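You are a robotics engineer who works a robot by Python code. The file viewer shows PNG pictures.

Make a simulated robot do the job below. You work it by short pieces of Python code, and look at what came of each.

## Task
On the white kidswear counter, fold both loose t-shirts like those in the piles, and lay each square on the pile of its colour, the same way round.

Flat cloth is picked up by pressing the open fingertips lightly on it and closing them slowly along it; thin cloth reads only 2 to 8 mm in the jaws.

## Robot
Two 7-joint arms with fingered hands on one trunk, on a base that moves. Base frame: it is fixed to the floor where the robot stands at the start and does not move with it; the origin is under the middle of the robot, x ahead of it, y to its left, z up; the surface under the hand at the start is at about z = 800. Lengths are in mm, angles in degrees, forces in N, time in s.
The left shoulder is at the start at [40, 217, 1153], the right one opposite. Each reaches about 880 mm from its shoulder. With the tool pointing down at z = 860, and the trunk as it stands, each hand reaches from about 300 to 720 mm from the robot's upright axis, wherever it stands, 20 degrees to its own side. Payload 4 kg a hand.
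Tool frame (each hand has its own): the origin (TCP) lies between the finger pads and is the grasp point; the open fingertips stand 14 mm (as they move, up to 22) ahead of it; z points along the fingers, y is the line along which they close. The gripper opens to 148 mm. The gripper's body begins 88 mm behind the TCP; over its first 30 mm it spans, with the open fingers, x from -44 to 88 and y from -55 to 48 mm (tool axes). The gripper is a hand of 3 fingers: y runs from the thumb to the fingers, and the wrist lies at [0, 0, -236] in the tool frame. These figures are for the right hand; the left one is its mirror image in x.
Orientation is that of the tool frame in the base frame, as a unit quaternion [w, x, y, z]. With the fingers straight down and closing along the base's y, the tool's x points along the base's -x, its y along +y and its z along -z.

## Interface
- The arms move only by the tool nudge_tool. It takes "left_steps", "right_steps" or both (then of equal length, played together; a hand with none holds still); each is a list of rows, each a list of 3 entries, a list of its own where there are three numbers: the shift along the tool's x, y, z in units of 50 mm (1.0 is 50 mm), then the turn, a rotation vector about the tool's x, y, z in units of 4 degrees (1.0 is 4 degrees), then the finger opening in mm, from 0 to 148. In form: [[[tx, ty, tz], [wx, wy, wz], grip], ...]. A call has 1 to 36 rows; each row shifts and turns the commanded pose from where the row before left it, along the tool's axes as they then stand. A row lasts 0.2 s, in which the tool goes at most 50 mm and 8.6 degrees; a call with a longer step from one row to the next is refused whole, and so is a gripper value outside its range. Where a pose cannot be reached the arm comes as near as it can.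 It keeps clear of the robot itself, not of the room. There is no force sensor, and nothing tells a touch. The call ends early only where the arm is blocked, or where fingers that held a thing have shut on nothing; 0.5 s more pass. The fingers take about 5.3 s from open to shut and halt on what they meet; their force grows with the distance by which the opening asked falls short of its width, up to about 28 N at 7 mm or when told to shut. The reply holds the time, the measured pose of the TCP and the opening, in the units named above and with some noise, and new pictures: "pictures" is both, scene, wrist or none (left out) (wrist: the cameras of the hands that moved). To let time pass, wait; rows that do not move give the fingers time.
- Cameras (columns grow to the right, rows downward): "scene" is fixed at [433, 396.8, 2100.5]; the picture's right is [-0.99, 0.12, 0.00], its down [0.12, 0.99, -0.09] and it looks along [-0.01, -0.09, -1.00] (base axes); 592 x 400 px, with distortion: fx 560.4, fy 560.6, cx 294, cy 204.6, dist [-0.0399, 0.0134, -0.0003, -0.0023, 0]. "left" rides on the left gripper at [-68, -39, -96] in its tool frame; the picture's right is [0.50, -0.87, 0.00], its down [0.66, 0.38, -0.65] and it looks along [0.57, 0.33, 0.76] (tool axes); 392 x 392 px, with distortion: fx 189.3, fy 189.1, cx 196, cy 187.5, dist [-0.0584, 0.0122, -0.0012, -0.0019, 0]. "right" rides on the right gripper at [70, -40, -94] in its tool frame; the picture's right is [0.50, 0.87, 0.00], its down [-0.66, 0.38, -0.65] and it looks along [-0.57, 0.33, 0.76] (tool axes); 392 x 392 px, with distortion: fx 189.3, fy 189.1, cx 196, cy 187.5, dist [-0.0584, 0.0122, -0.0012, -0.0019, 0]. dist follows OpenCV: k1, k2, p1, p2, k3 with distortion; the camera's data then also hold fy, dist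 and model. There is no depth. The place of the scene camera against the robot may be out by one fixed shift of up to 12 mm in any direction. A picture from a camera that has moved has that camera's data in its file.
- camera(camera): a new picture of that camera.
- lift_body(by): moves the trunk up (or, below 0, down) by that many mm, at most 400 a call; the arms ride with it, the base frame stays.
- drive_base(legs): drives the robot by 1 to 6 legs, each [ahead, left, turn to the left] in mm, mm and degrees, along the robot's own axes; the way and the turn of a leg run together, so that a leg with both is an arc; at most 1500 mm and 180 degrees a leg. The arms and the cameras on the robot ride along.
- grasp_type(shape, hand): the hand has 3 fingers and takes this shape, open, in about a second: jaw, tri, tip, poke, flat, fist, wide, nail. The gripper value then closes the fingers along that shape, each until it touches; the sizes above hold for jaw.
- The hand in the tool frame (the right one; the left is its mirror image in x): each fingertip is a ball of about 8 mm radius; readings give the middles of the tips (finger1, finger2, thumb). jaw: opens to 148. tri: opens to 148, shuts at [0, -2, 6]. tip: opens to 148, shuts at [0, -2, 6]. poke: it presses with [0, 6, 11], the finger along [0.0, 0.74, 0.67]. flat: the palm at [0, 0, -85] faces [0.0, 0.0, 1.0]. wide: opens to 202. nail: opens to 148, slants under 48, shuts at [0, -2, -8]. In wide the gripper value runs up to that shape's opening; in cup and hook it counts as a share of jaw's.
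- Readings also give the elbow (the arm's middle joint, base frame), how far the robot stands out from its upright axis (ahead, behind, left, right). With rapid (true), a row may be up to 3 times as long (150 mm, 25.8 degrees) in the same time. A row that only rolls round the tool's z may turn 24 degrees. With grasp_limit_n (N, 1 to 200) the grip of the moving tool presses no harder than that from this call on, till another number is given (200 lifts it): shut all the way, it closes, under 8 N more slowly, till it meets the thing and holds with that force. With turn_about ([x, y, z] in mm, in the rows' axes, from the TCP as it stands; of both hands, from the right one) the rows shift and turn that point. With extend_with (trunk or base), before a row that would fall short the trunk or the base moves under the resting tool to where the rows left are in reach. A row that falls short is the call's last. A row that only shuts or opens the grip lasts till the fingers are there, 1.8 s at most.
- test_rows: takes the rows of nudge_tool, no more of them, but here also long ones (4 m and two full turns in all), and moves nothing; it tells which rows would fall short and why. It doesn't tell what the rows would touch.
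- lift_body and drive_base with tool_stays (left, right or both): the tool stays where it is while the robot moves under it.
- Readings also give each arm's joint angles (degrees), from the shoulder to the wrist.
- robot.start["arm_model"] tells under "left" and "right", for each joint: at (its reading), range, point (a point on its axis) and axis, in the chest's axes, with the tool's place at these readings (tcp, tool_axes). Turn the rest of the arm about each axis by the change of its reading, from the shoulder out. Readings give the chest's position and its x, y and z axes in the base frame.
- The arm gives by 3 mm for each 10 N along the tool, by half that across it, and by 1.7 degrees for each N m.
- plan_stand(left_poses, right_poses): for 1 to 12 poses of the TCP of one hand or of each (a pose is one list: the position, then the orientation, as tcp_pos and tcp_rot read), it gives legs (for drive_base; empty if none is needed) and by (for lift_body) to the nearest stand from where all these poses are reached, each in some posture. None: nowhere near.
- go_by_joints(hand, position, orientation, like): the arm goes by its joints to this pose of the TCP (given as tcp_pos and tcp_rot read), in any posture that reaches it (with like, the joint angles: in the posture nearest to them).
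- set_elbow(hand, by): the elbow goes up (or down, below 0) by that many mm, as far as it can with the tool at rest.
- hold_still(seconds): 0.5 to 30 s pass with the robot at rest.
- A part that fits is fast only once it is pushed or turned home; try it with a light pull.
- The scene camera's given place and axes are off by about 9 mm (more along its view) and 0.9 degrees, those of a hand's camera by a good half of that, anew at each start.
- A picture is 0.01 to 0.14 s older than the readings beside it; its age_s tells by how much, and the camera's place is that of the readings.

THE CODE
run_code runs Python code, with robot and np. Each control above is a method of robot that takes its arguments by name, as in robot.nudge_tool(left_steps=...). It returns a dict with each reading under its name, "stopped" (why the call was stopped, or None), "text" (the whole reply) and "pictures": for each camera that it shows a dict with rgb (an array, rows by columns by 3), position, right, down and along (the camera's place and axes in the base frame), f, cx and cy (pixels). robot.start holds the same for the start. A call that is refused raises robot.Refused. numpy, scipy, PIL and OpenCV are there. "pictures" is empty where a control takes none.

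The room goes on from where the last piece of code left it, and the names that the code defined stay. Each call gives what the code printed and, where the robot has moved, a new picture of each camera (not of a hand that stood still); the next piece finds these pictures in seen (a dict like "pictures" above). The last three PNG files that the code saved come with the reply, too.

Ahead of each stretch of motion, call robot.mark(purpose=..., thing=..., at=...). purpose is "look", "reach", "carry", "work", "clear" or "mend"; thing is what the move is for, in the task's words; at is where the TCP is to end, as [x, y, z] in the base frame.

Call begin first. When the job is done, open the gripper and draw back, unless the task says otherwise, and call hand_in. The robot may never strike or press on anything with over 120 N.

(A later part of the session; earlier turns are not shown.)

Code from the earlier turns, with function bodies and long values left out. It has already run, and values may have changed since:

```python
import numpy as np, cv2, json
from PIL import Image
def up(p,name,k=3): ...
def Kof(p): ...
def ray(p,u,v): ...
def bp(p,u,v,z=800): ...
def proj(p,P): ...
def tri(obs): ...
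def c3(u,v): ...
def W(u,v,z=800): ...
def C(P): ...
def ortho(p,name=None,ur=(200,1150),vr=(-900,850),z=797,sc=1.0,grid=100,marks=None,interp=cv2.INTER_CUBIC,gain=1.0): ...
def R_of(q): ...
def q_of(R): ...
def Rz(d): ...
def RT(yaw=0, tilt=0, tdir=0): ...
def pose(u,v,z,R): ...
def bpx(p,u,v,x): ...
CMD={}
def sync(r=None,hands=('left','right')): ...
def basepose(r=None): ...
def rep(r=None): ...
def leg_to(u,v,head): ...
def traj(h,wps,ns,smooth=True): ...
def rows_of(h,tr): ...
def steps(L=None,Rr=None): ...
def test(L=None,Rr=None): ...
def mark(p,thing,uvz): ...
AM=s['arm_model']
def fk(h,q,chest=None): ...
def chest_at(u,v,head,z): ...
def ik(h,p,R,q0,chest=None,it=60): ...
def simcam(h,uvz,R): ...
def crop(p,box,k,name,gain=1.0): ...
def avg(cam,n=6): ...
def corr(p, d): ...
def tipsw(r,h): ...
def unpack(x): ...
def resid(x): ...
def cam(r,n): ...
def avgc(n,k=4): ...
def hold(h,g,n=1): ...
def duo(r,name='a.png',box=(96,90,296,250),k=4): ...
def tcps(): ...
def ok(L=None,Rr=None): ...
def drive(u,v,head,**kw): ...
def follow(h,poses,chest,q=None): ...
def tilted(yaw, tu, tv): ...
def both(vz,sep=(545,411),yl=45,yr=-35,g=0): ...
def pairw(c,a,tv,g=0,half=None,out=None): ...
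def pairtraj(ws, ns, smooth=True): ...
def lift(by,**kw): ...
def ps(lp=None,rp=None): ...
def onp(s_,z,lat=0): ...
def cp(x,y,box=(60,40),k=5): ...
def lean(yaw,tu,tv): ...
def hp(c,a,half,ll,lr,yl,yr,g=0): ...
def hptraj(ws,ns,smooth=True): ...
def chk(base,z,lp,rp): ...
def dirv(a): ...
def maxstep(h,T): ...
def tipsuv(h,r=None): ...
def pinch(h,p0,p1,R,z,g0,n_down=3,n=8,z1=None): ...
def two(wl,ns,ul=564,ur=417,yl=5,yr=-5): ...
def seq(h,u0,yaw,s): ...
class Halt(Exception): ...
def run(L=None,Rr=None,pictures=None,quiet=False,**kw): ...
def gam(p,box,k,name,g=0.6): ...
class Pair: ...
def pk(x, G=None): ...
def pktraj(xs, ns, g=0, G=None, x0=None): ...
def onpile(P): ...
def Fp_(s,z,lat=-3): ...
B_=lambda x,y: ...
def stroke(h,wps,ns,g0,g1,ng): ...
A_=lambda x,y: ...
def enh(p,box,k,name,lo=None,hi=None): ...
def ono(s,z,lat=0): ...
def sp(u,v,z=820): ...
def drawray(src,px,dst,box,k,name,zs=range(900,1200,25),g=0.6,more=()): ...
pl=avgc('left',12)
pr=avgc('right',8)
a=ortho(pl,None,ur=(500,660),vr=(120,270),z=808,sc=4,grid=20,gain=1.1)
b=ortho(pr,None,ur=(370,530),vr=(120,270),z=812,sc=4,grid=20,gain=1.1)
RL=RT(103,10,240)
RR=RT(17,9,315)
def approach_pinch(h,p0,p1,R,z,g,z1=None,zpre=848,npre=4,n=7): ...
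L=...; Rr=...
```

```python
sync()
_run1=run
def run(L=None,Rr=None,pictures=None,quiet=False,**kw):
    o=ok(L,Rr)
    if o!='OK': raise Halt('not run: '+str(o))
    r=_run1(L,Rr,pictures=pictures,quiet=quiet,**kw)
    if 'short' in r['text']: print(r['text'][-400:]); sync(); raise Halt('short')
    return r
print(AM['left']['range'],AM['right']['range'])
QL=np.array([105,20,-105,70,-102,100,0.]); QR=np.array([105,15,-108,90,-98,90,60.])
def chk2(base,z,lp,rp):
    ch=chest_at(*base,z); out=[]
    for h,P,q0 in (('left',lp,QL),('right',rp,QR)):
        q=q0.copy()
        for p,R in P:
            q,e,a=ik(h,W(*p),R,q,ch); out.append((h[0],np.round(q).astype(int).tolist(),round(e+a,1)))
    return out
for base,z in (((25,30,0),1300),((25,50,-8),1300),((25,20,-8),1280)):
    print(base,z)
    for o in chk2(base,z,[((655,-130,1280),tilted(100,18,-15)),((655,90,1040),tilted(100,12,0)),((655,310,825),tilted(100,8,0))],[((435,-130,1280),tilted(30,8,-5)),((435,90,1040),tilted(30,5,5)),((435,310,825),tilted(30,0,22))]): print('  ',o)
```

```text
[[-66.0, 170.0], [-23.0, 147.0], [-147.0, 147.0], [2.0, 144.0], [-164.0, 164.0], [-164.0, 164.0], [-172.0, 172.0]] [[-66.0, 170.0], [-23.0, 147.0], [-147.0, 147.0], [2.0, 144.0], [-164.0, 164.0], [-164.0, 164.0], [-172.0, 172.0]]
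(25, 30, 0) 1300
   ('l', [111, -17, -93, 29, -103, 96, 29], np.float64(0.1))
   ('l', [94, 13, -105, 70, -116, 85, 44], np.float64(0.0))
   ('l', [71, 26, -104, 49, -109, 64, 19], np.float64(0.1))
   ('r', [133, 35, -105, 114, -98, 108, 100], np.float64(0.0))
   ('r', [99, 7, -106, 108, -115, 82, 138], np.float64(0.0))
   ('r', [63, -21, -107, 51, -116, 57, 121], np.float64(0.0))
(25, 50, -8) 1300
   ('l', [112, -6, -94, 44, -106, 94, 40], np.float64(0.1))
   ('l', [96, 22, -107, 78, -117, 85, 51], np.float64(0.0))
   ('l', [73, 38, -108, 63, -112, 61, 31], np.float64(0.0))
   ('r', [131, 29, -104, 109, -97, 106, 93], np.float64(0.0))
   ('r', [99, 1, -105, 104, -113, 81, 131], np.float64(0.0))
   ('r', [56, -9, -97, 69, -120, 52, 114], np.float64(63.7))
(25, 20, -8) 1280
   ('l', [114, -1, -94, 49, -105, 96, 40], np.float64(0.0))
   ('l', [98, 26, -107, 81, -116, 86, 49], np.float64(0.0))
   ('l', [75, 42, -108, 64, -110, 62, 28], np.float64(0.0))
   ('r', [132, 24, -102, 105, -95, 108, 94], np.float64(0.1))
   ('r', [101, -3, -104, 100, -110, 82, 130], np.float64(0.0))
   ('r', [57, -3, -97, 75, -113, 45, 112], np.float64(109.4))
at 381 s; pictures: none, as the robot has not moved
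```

```python
for o in chk2((25,40,0),1250,[((655,-115,1250),tilted(100,18,-15)),((655,290,825),tilted(100,8,0))],[((435,-115,1250),tilted(30,8,-5)),((435,290,825),tilted(30,0,24))]): print('  ',o)
r=drive(25,42,0,tool_stays='both')
L=traj('left',[((630,120,980),tilted(96,2,-8),0),((650,-20,1150),tilted(92,13,-10),0),((652,-100,1255),tilted(88,18,-13),0)],[5,6,5])
Rr=traj('right',[((430,120,980),tilted(35,6,-5),0),((435,-20,1150),tilted(40,8,-5),0),((437,-100,1255),tilted(45,8,-5),0)],[5,6,5])
print(ok(L,Rr),maxstep('left',L),maxstep('right',Rr))
r=run(L,Rr,pictures='both')
pl=avgc('left',4); gam(pl,(0,0,392,300),3,'a.png',0.7)
p=avgc('scene',4); gam(p,(120,0,380,260),4,'b.png',0.8)
pr=avgc('right',4); gam(pr,(0,0,392,300),3,'c.png',0.7)
```

```text
('l', [113, -19, -94, 24, -102, 99, 24], np.float64(0.0))
   ('l', [75, 28, -101, 59, -117, 72, 25], np.float64(0.0))
   ('r', [135, 33, -105, 112, -96, 110, 97], np.float64(0.0))
   ('r', [73, -13, -109, 70, -114, 54, 133], np.float64(0.0))
t 386.9 stopped None base [29.3 40.  -0.2] chest z 1247.6
  left uvz [591.7 191.5 861.4] err [0. 0. 0.] ang 0.0 open 13.4 tipz [850.  851.3 849.3] q [85, 25, -111, 71, -100, 76, 33] elb [ 408.  386. 1206.]
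  right uvz [423.7 185.9 875.3] err [0. 0. 0.] ang 0.0 open 10.0 tipz [861.8 864.  864.4] q [76, -12, -100, 85, -142, 106, 132] elb [ 405.  -69. 1159.]
OK (np.float64(39.6), np.float64(2.0)) (np.float64(39.9), np.float64(2.4))
t 391.6 stopped None base [29.2 40.1 -0.2] chest z 1247.6
  left uvz [ 650.2 -103.4 1255. ] err [-1.8 -3.4  0. ] ang 0.3 open 13.3 tipz [1241.5 1244.2 1247.6] q [117, -15, -101, 33, -95, 97, 18] elb [ 375.  135. 1402.]
  right uvz [ 436.8 -102.8 1255.1] err [-0.2 -2.8  0.1] ang 0.1 open 10.0 tipz [1241.6 1243.4 1244.5] q [124, 33, -88, 111, -110, 128, 79] elb [ 331. -345. 1433.]
at 393 s; pictures: scene, right, left, a.png, b.png, c.png
```

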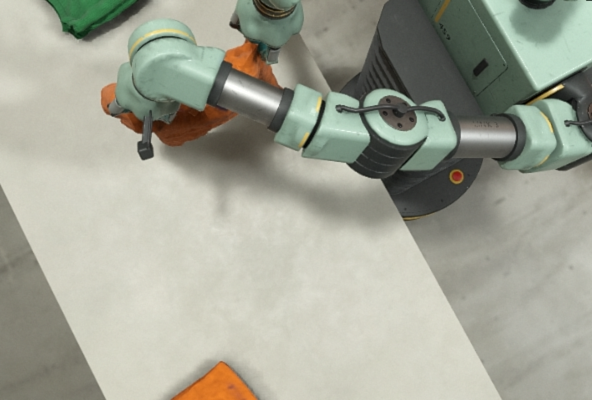

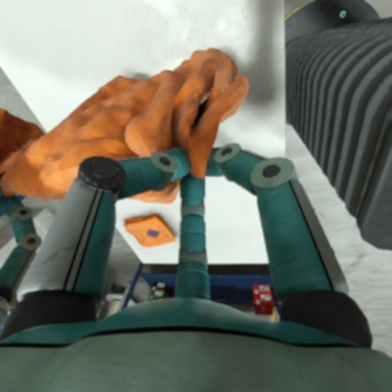

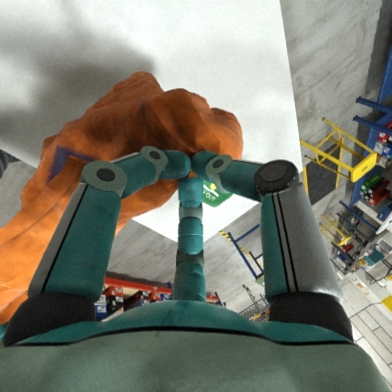

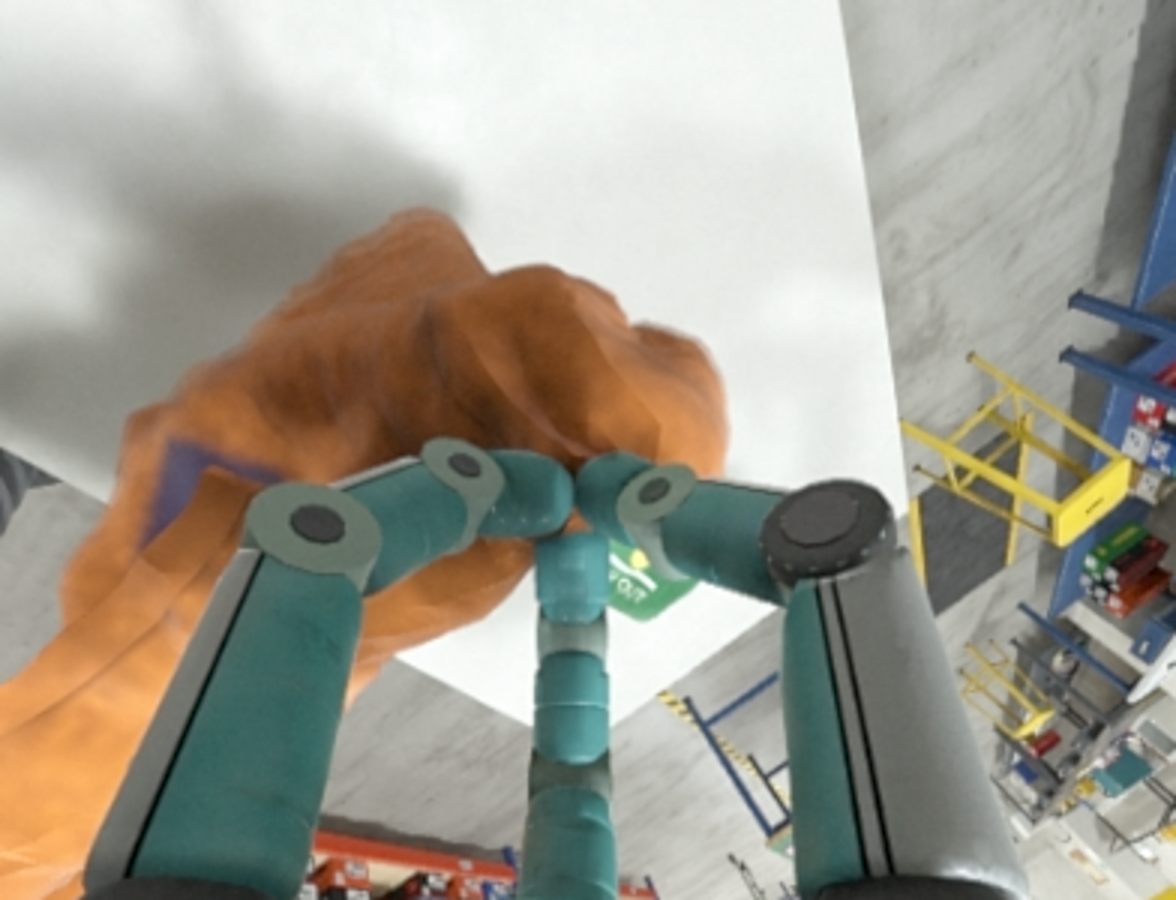

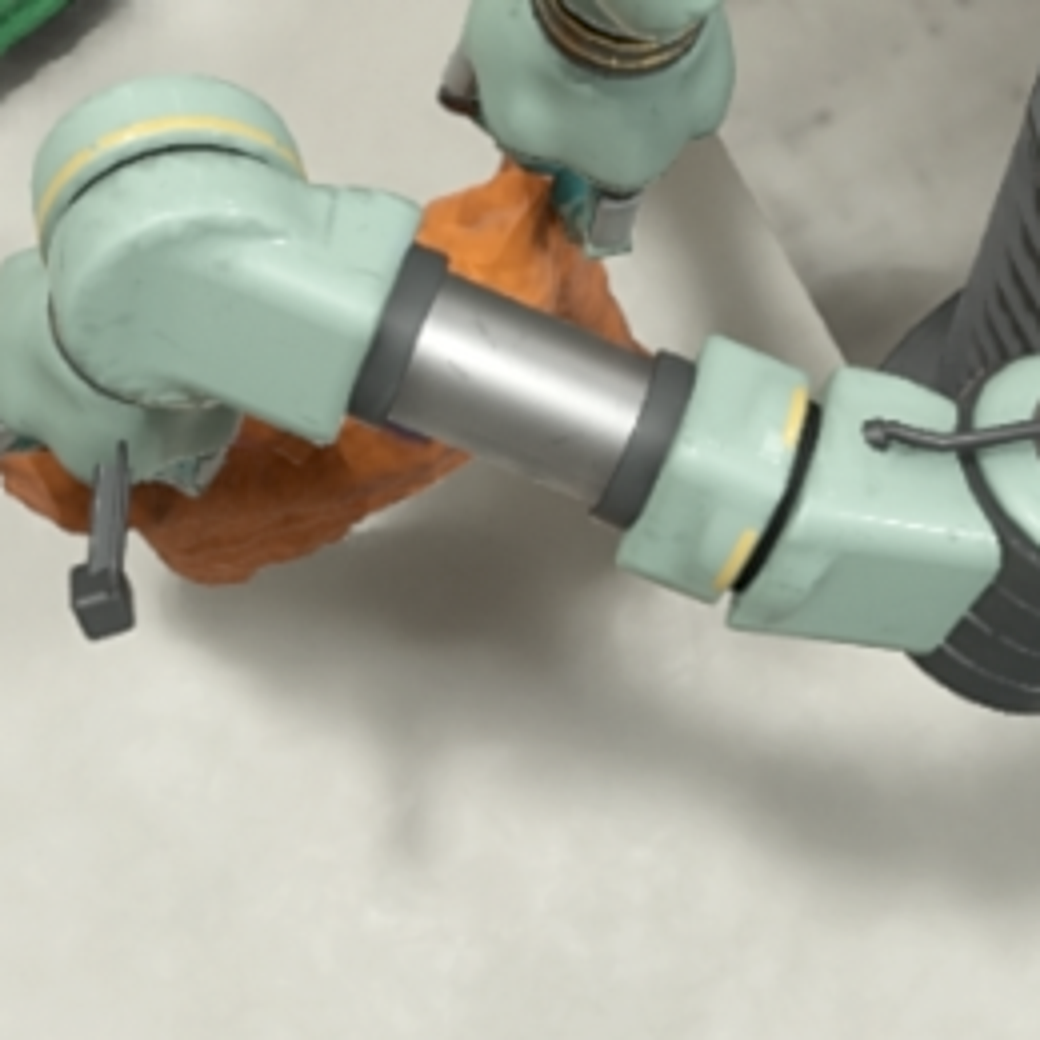

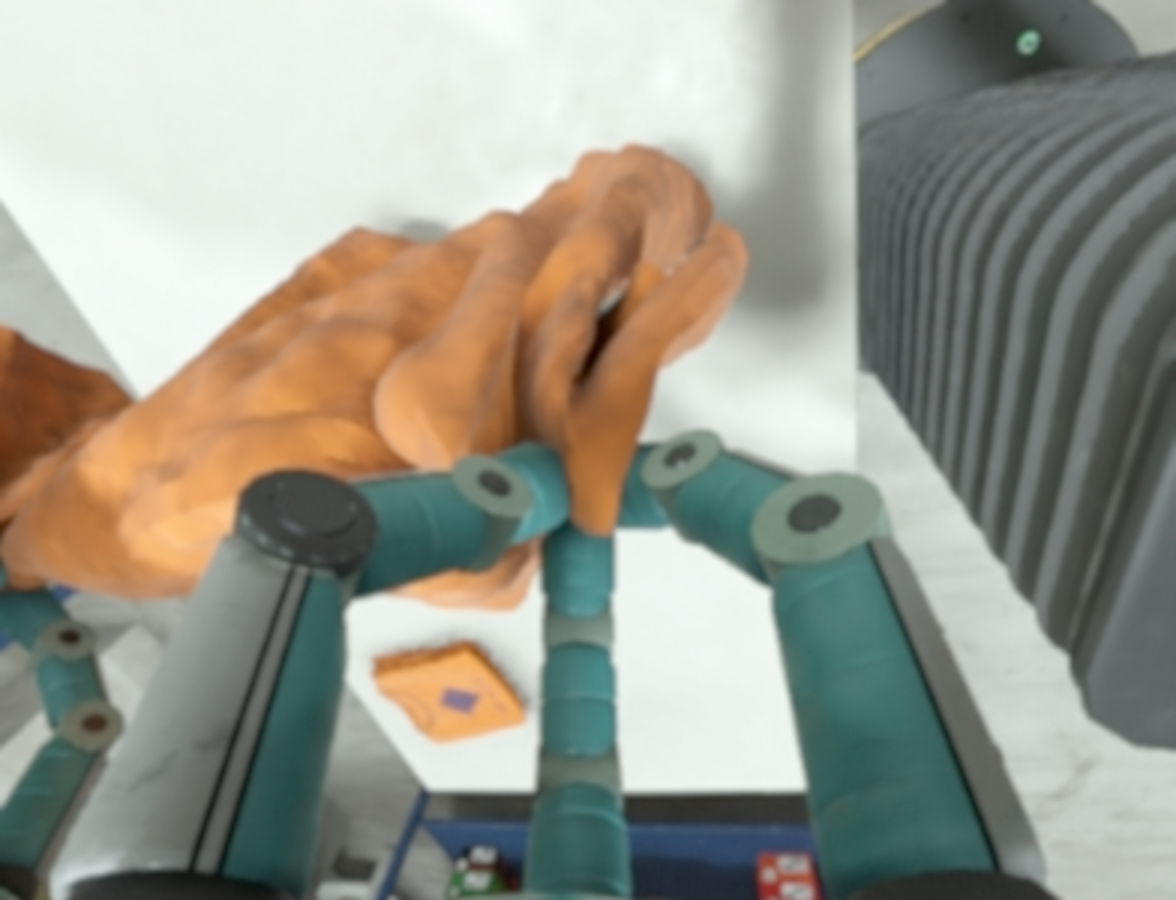

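```python
RLh=tilted(88,20,-13); RRh=tilted(45,6,-5)
L=traj('left',[((662,-98,1268),RLh,0),((662,-85,1238),RLh,0),((662,-100,1272),RLh,0),((662,-98,1262),RLh,0)],[3,1,1,1],smooth=False)
Rr=traj('right',[((420,-98,1268),RRh,0),((420,-85,1238),RRh,0),((420,-100,1272),RRh,0),((420,-98,1262),RRh,0)],[3,1,1,1],smooth=False)
r=run(L,Rr)
robot.hold_still(seconds=1.0)
pl=avgc('left',4); gam(pl,(0,30,300,300),4,'a.png',0.7)
p=avgc('scene',4); gam(p,(80,0,320,180),5,'b.png',0.8)
pr=avgc('right',4); gam(pr,(0,10,300,230),4,'c.png',0.7)
```

```text
t 395.6 stopped None base [29.2 40.1 -0.2] chest z 1247.6
  left uvz [ 661.1 -100.9 1262.3] err [-0.9 -2.9  0.3] ang 0.2 open 13.3 tipz [1248.7 1251.5 1255.2] q [118, -16, -101, 30, -95, 96, 15] elb [ 373.  130. 1401.]
  right uvz [ 419.9 -101.1 1262. ] err [-0.1 -3.1  0. ] ang 0.2 open 10.0 tipz [1248.8 1250.2 1251.1] q [125, 32, -87, 111, -107, 129, 79] elb [ 328. -345. 1438.]
at 398 s; pictures: scene, right, left, a.png, b.png, c.png
```

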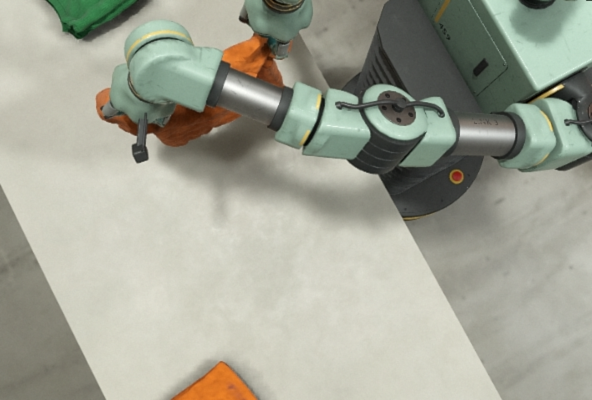

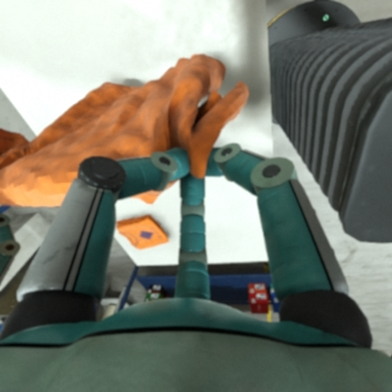

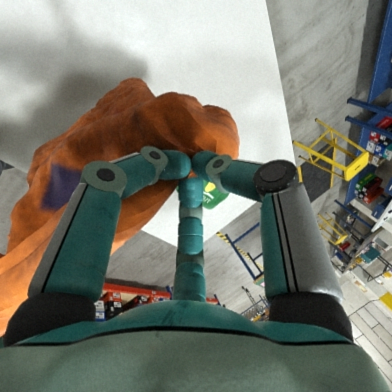

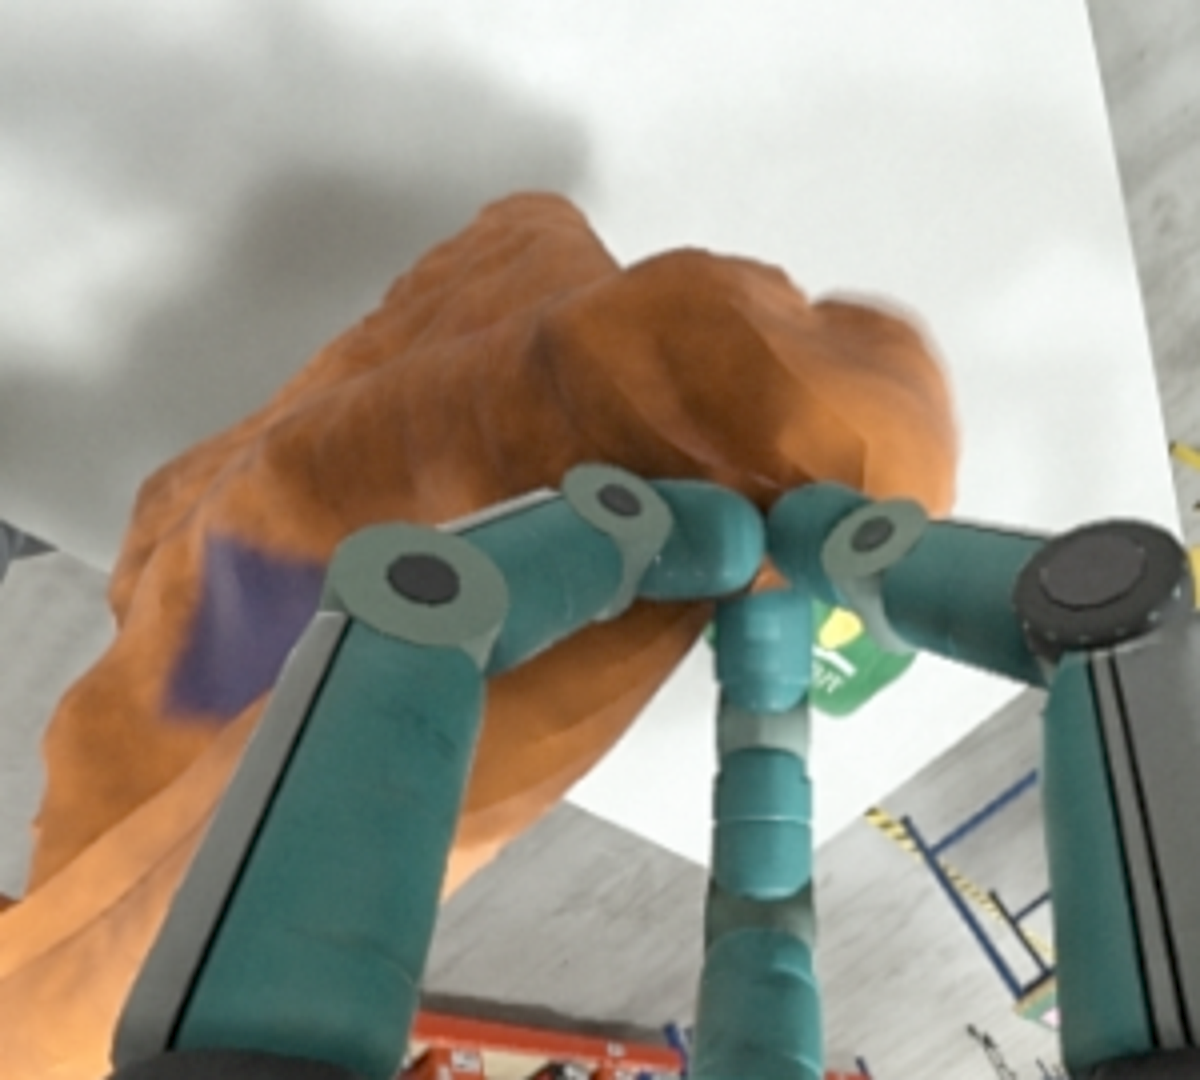

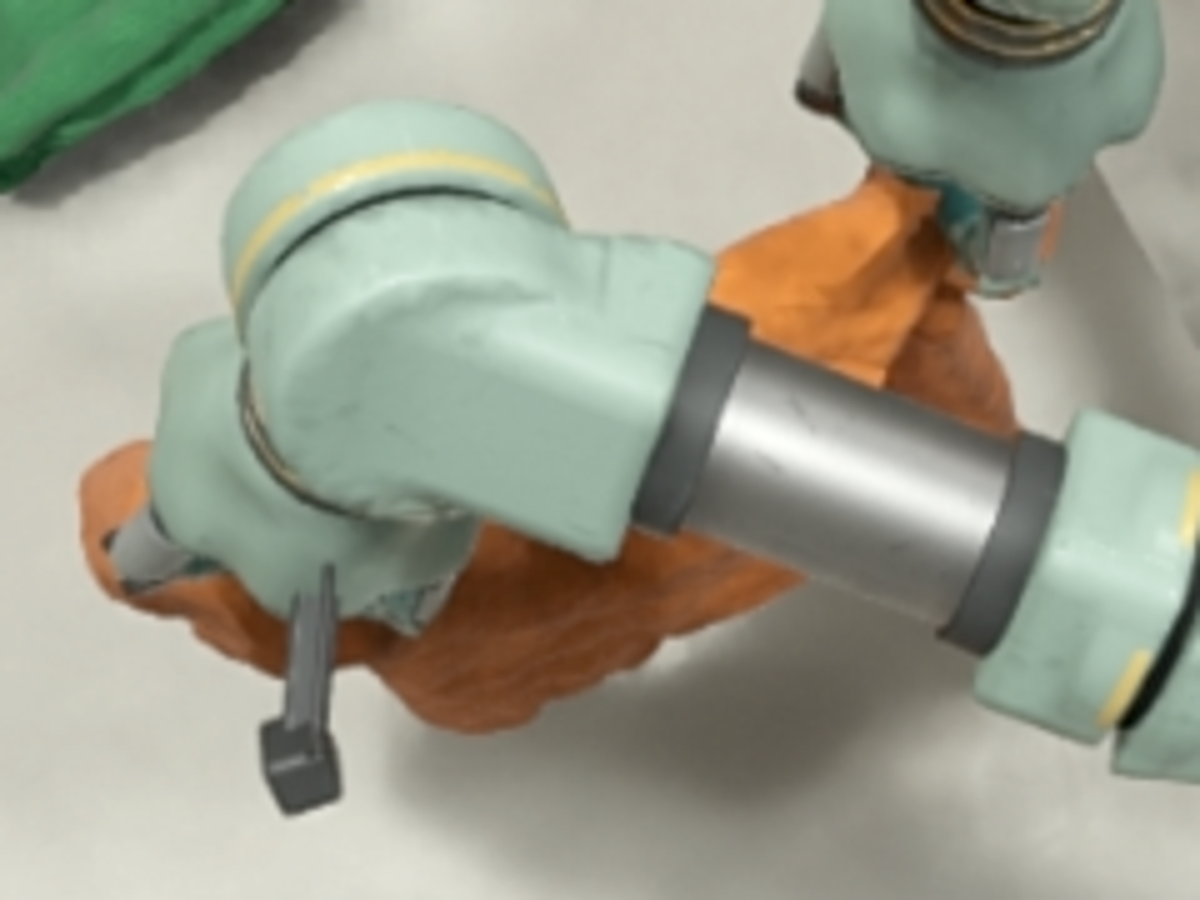

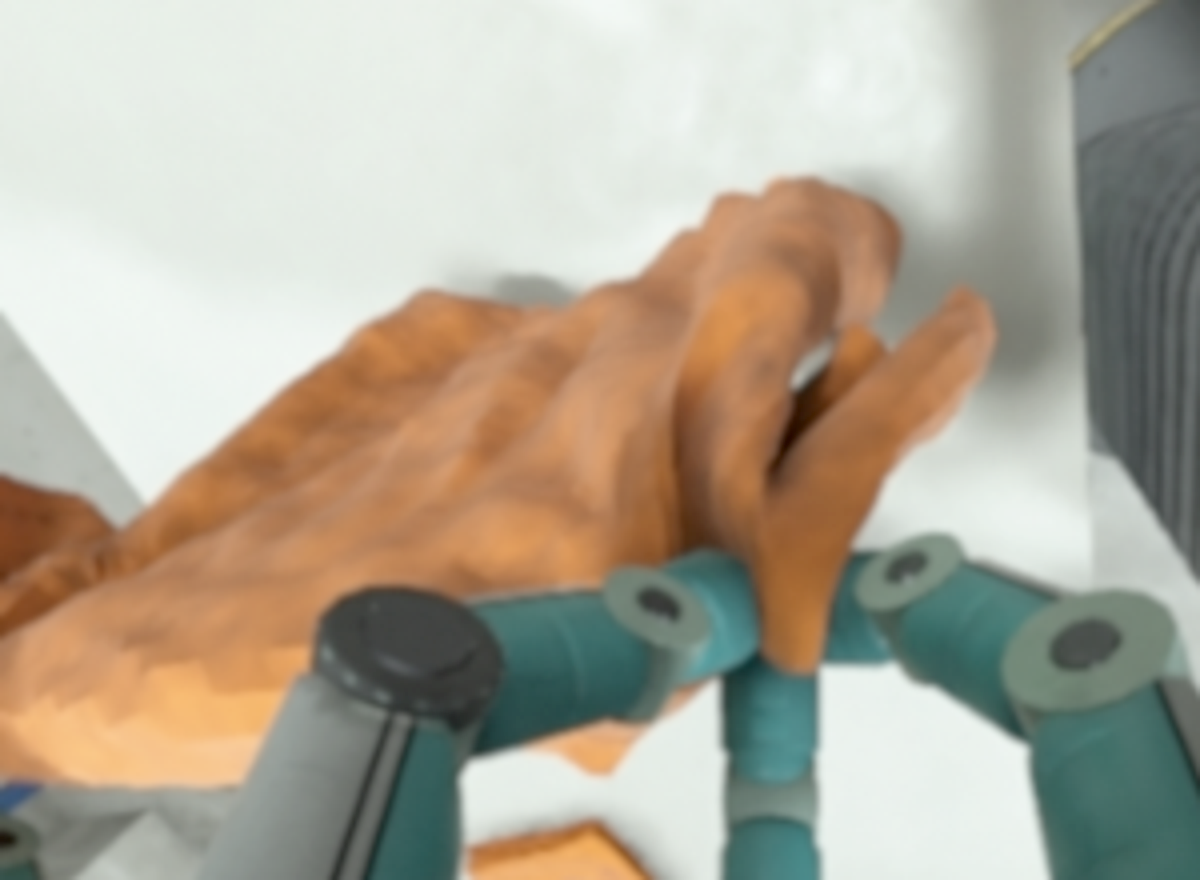

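```python
mark('work','orange t-shirt',(665,300,824))
L=traj('left',[((664,-45,1195),tilted(90,17,-8),0),((665,120,1025),tilted(95,12,3),0),((665,295,872),tilted(100,8,15),0),((665,303,832),tilted(100,7,15),0)],[3,7,7,3])
Rr=traj('right',[((423,-45,1195),tilted(43,6,-2),0),((425,120,1025),tilted(35,4,10),0),((425,295,872),tilted(28,0,25),0),((425,303,832),tilted(28,0,26),0)],[3,7,7,3])
print(ok(L,Rr),maxstep('left',L),maxstep('right',Rr))
r=run(L,Rr,pictures='both')
ortho(avgc('scene',8),'b.png',ur=(280,820),vr=(-200,450),z=806,sc=2,grid=50,gain=1.15,marks=tcps())
duo(r,'a.png',box=(0,30,392,300),k=2)
```

```text
OK (np.float64(39.6), np.float64(2.0)) (np.float64(39.6), np.float64(2.5))
t 402.8 stopped None base [29.2 40.1 -0.2] chest z 1247.5
  left uvz [665.3 300.4 831.9] err [ 0.3 -2.6 -0.1] ang 0.3 open 13.3 tipz [822.1 818.2 822.8] q [85, 19, -123, 58, -114, 74, 34] elb [ 417.  354. 1200.]
  right uvz [424.1 301.1 833. ] err [-0.9 -1.9  1. ] ang 0.2 open 10.0 tipz [821.2 825.3 818. ] q [58, -11, -87, 75, -142, 76, 124] elb [ 366.  -77. 1063.]
at 403 s; pictures: scene, right, left, b.png, a.png
```

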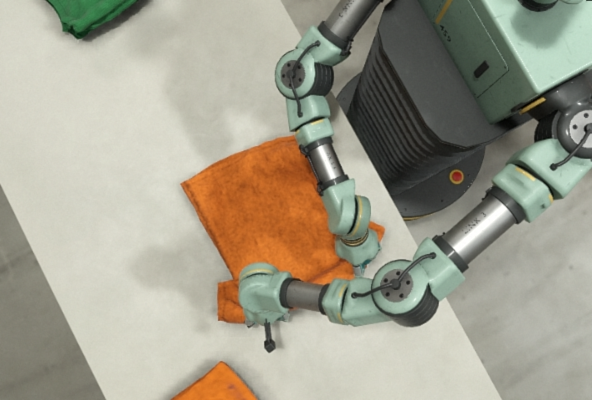

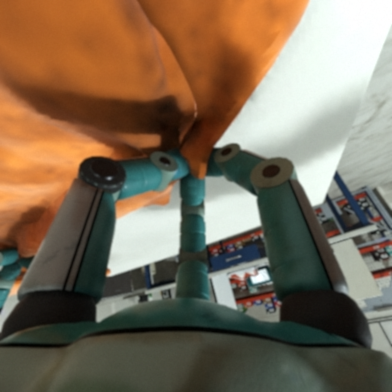

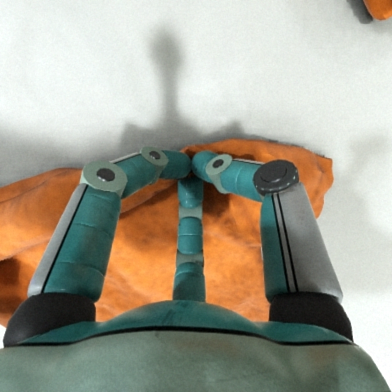

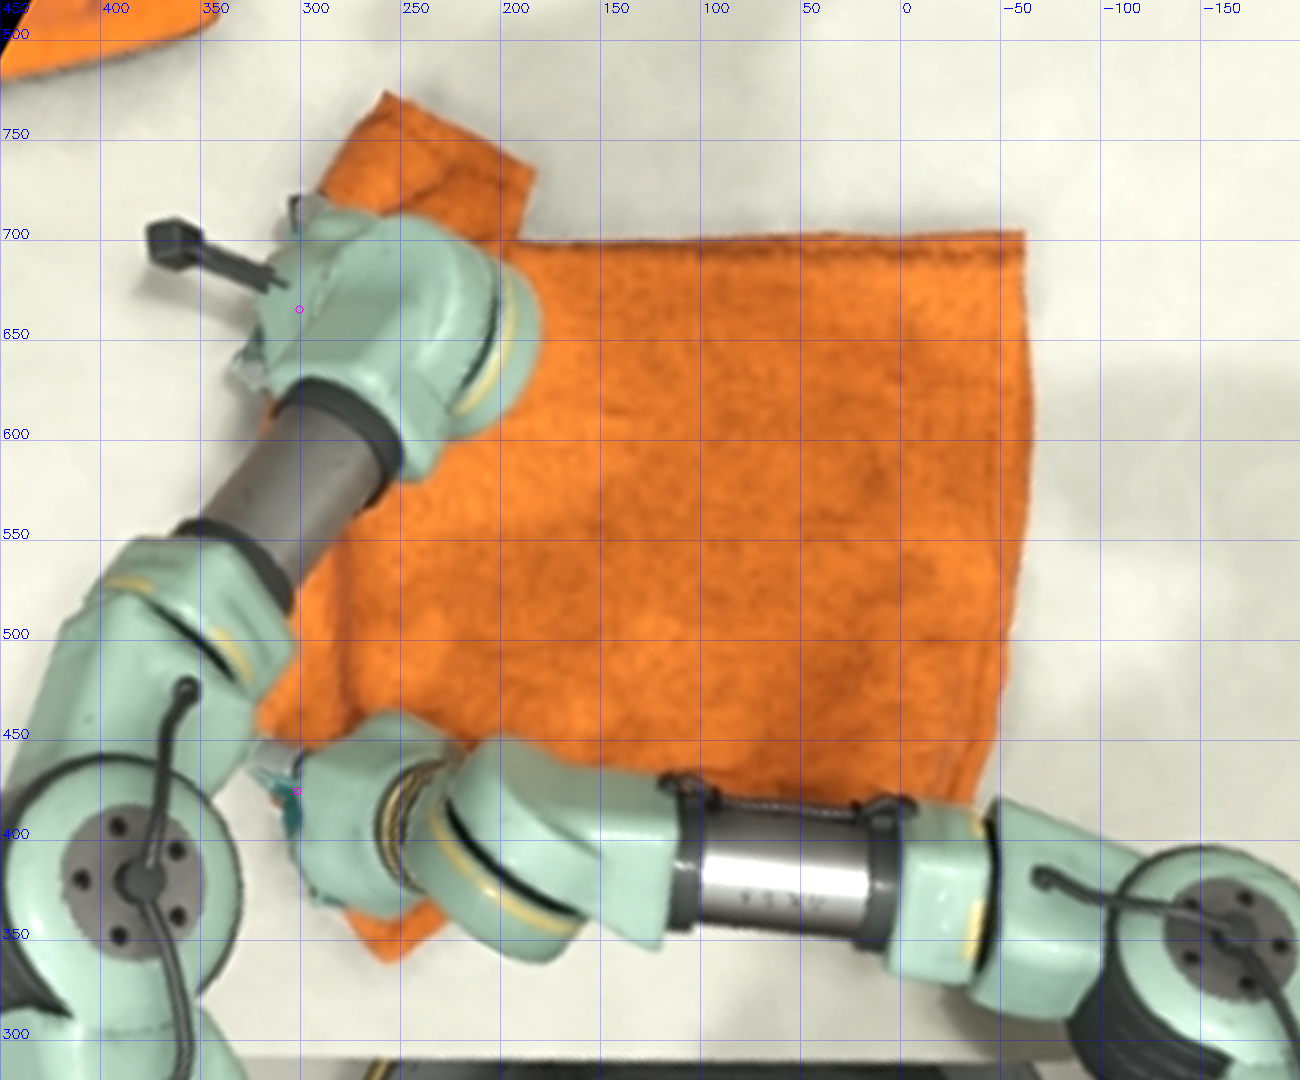

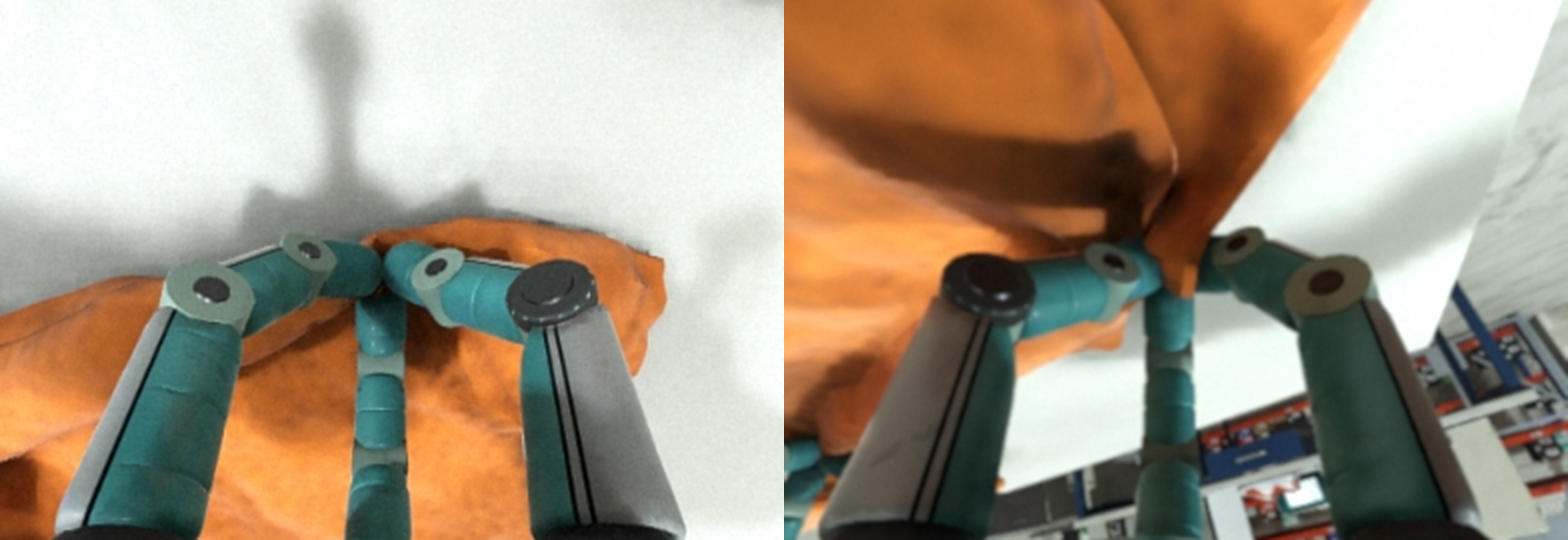

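```python
mark('clear','orange t-shirt',(700,290,900))
L=[(W(665,304+i,829),CMD['left'][1],float(g)) for i,g in enumerate((19,25,31,37))]; Rr=[(W(425,304+i,830),CMD['right'][1],float(g)) for i,g in enumerate((16,23,30,37))]
r=run(L,Rr,quiet=True)
mark('reach','orange t-shirt sleeve and hem',(750,240,816))
L=traj('left',[((667,310,865),tilted(97,8,12),40),((715,285,905),tilted(60,18,0),40)],[2,12])
Rr=traj('right',[((425,305,870),tilted(32,0,24),40),((520,90,930),tilted(65,4,5),40),((655,-75,905),tilted(95,10,0),40)],[2,6,6])
print(ok(L,Rr),maxstep('left',L),maxstep('right',Rr))
r=run(L,Rr,quiet=True)
r=lift(-140,tool_stays='both'); sync()
p=avgc('scene',10); OS1=p
ortho(p,'b.png',ur=(280,820),vr=(-150,420),z=805,sc=2.2,grid=50,gain=1.15,marks=tcps())
pl=avgc('left',4); pr=avgc('right',4)
a=ortho(pl,None,ur=(280,820),vr=(-150,420),z=805,sc=1.3,grid=50); b=ortho(pr,None,ur=(280,820),vr=(-150,420),z=805,sc=1.3,grid=50)
Image.fromarray(np.hstack([a,b])).save('a.png')
```

```text
OK (np.float64(21.5), np.float64(3.2)) (np.float64(52.1), np.float64(6.5))
Traceback (most recent call last):
  File "code145", line 8, in <module>
    r=run(L,Rr,quiet=True)
  File "code141", line 6, in run
    r=_run1(L,Rr,pictures=pictures,quiet=quiet,**kw)
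  File "code96", line 5, in run
    r=_run0(L,Rr,pictures=pictures,quiet=quiet,**kw)
  File "code10", line 32, in run
    r=robot.nudge_tool(**k); ST['last']=r
Refused: row 6 steps farther than a row can; nothing moved
at 404 s; pictures: scene, right, left
```

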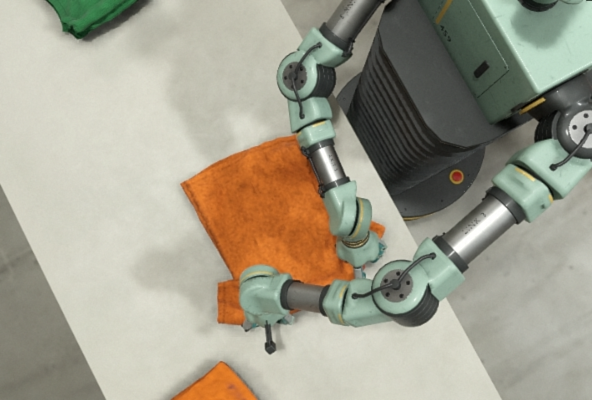

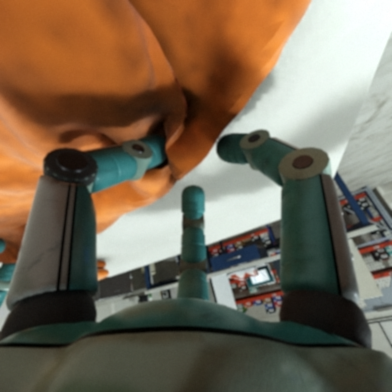

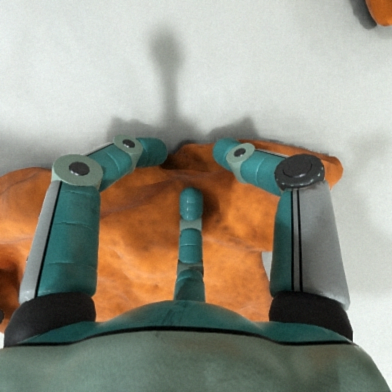

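```python
L=traj('left',[((667,310,865),tilted(97,8,12),40),((715,285,905),tilted(60,18,0),40)],[2,14])
Rr=traj('right',[((425,308,870),tilted(32,0,24),40),((520,90,930),tilted(65,4,5),40),((655,-75,905),tilted(95,10,0),40)],[2,8,6])
print(ok(L,Rr),maxstep('left',L),maxstep('right',Rr))
r=run(L,Rr,quiet=True)
r=lift(-140,tool_stays='both'); sync()
p=avgc('scene',10); OS1=p
ortho(p,'b.png',ur=(280,820),vr=(-150,420),z=805,sc=2.2,grid=50,gain=1.15,marks=tcps())
pl=avgc('left',4); pr=avgc('right',4)
a=ortho(pl,None,ur=(280,820),vr=(-150,420),z=805,sc=1.3,grid=50); b=ortho(pr,None,ur=(280,820),vr=(-150,420),z=805,sc=1.3,grid=50)
Image.fromarray(np.hstack([a,b])).save('a.png')
```

```text
OK (np.float64(21.6), np.float64(2.7)) (np.float64(40.0), np.float64(5.2))
t 411.5 stopped None base [29.2 40.1 -0.2] chest z 1107.4
  left uvz [715.3 282.  906.6] err [ 0.3 -3.   1.6] ang 0.4 open 37.8 tipz [893.3 885.9 900. ] q [105, 28, -117, 67, -102, 74, -13] elb [ 392.  409. 1183.]
  right uvz [654.  -77.  905.7] err [-1.  -2.   0.7] ang 0.3 open 40.6 tipz [891.  889.4 896.2] q [101, 21, -104, 74, -113, 92, 21] elb [ 412. -276. 1168.]
at 412 s; pictures: scene, right, left, b.png, a.png
```

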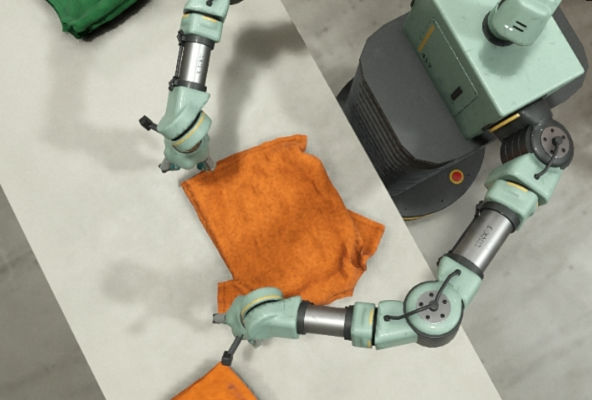

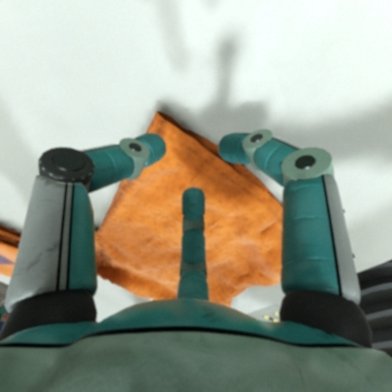

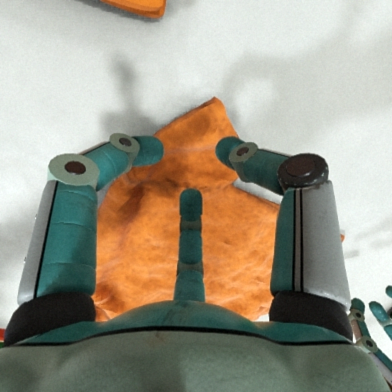

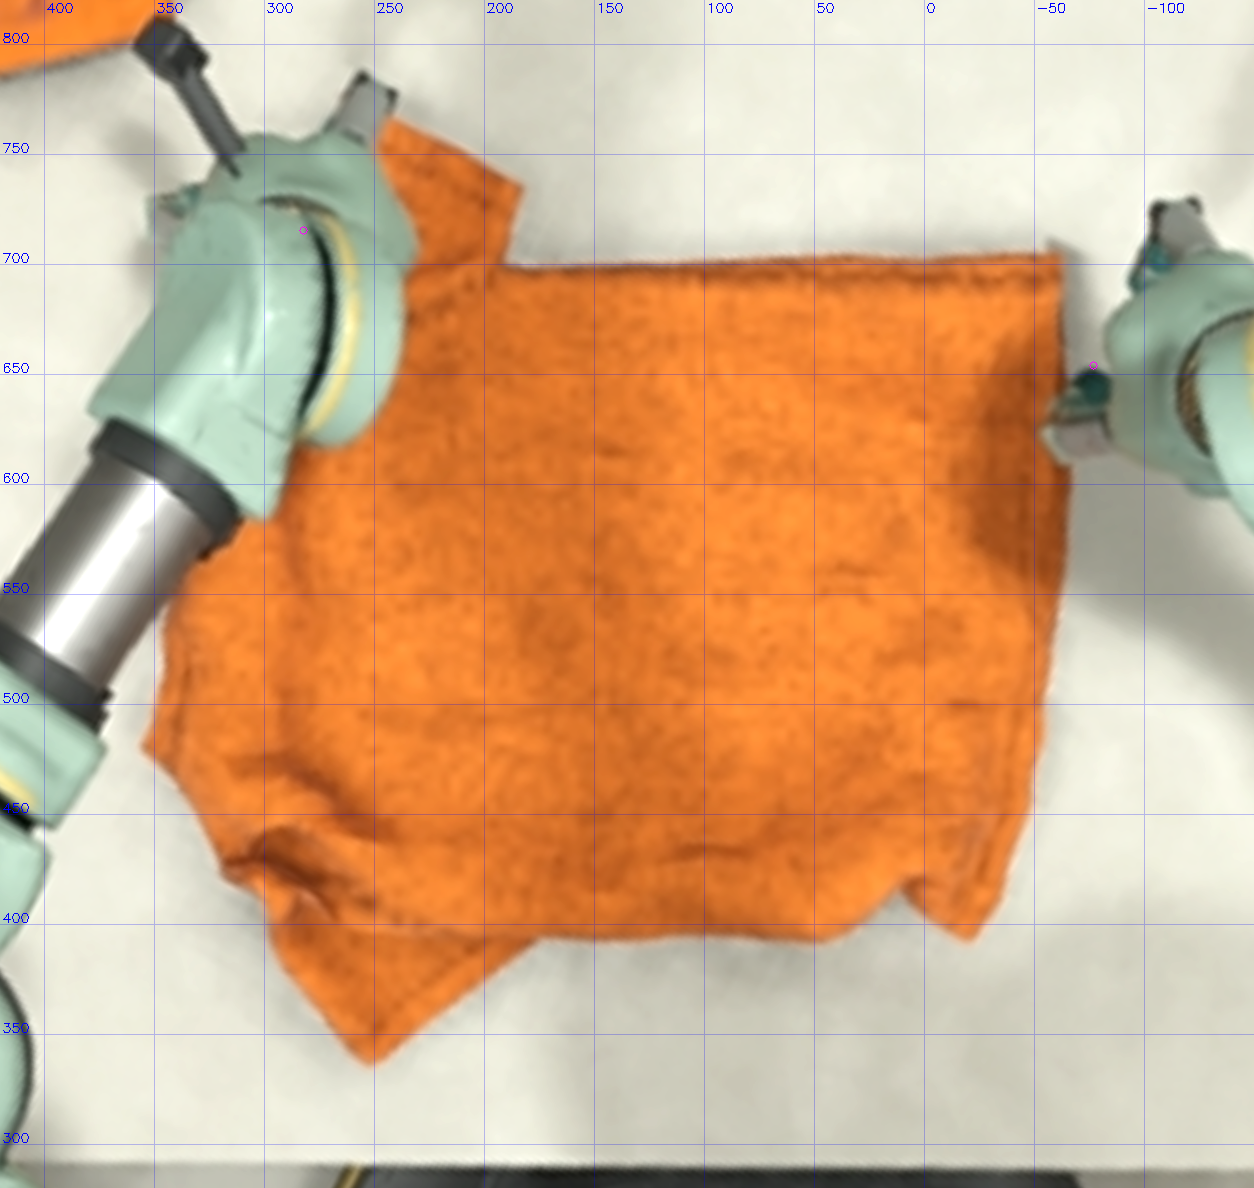

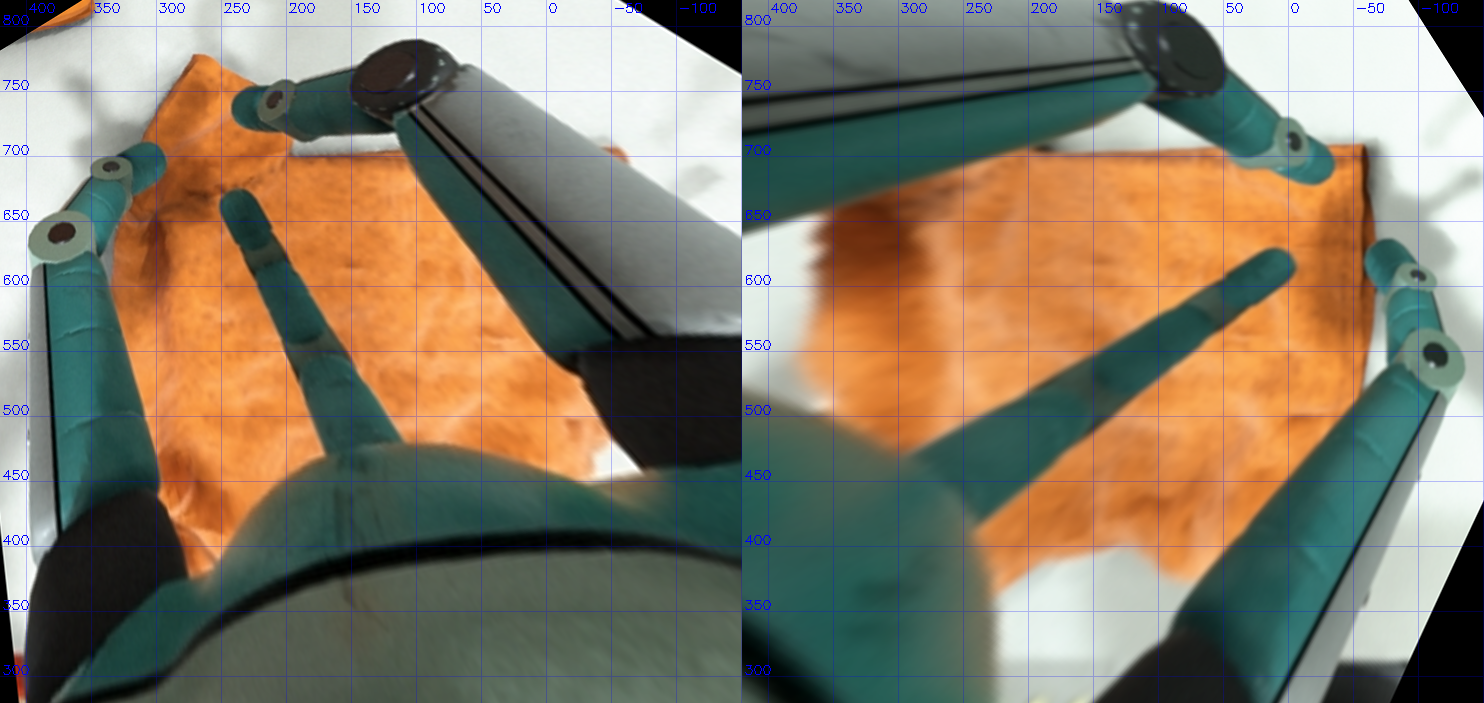

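```python
print(C(bp(pl,160,128,804)).round())
a=ortho(pl,'a.png',ur=(680,820),vr=(160,340),z=804,sc=5,grid=20)
RL=RT(105,14,0); RR=RT(45,6,0)
L=approach_pinch('left',(757,261),(748,259),RL,818,40,z1=815.5,npre=6); Rr=approach_pinch('right',(692,-49),(685,-42),RR,816,40,z1=814.5,npre=6)
print(ok(L,Rr),maxstep('left',L),maxstep('right',Rr))
```

```text
[722. 307. 804.]
OK (np.float64(12.5), np.float64(7.5)) (np.float64(12.4), np.float64(8.3))
at 412 s; pictures: scene, a.png
```

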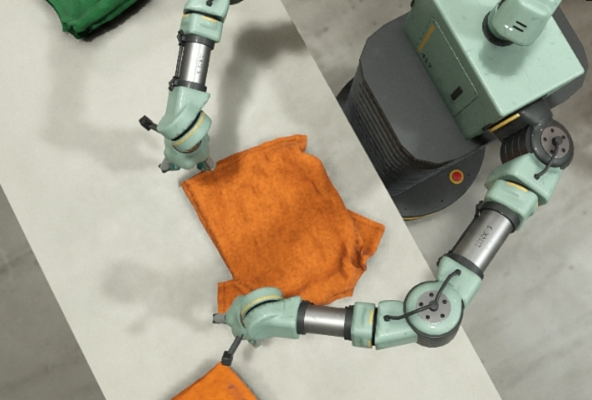

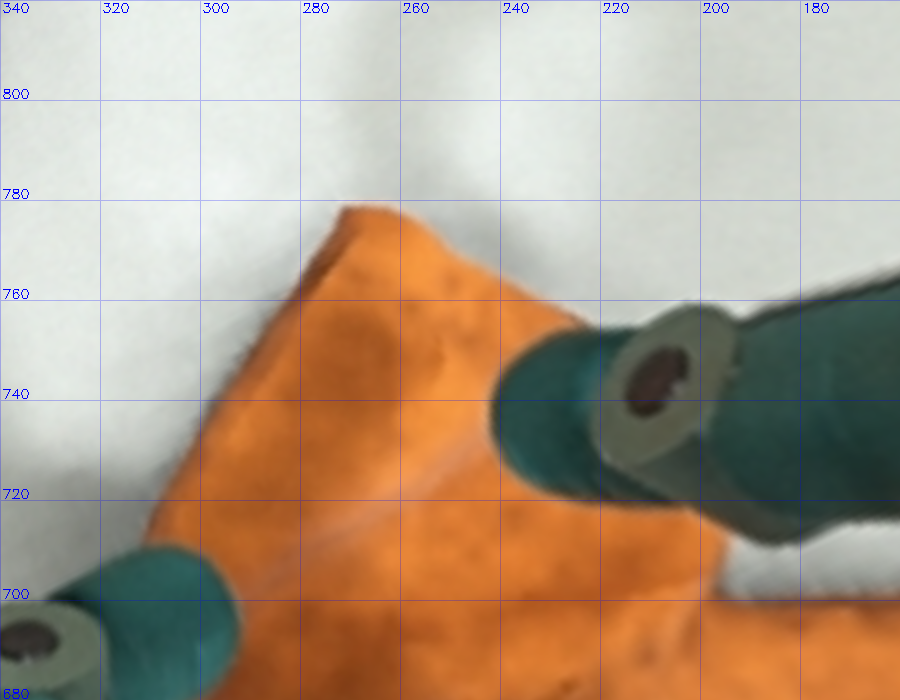

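```python
L=approach_pinch('left',(758,262),(749,260),RL,818,40,z1=815.5,npre=6); Rr=approach_pinch('right',(692,-49),(685,-42),RR,816,40,z1=814.5,npre=6)
r=run(L,Rr)
mark('work','orange t-shirt far side',(540,258,828))
L=traj('left',[((705,260,868),RT(105,14,0),0),((640,259,922),RT(105,16,0),0)],[4,5]); Rr=traj('right',[((662,-43,845),RT(45,9,0),0),((630,-44,872),RT(45,13,0),0)],[4,5])
r=run(L,Rr,pictures='both')
duo(r,'a.png',box=(0,30,392,300),k=2)
ortho(avgc('scene',4),'b.png',ur=(280,820),vr=(-150,420),z=805,sc=2,grid=50,gain=1.15,marks=tcps())
```

```text
t 416.2 stopped None base [29.3 40.2 -0.2] chest z 1107.6
  left uvz [749.3 260.  814.6] err [ 0.3  0.  -0.9] ang 0.4 open 20.5 tipz [804.1 804.8 806.5] q [91, 17, -113, 42, -99, 74, 19] elb [ 425.  338. 1105.]
  right uvz [685.9 -42.1 816.3] err [ 0.9 -0.1  1.8] ang 0.3 open 0.0 tipz [803.  801.5 801.5] q [89, 9, -101, 51, -115, 91, 60] elb [ 430. -202. 1096.]
t 418.7 stopped None base [29.2 40.1 -0.2] chest z 1107.5
  left uvz [638.7 260.2 920.2] err [-1.3  1.2 -1.8] ang 0.5 open 20.5 tipz [909.5 910.4 912.4] q [111, 35, -117, 90, -107, 77, 46] elb [ 366.  446. 1209.]
  right uvz [630.3 -44.3 870.8] err [ 0.3 -0.3 -1.2] ang 0.3 open 0.0 tipz [856.7 856.3 856.7] q [96, 20, -100, 83, -123, 91, 82] elb [ 416. -274. 1138.]
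at 419 s; pictures: scene, right, left, a.png, b.png
```

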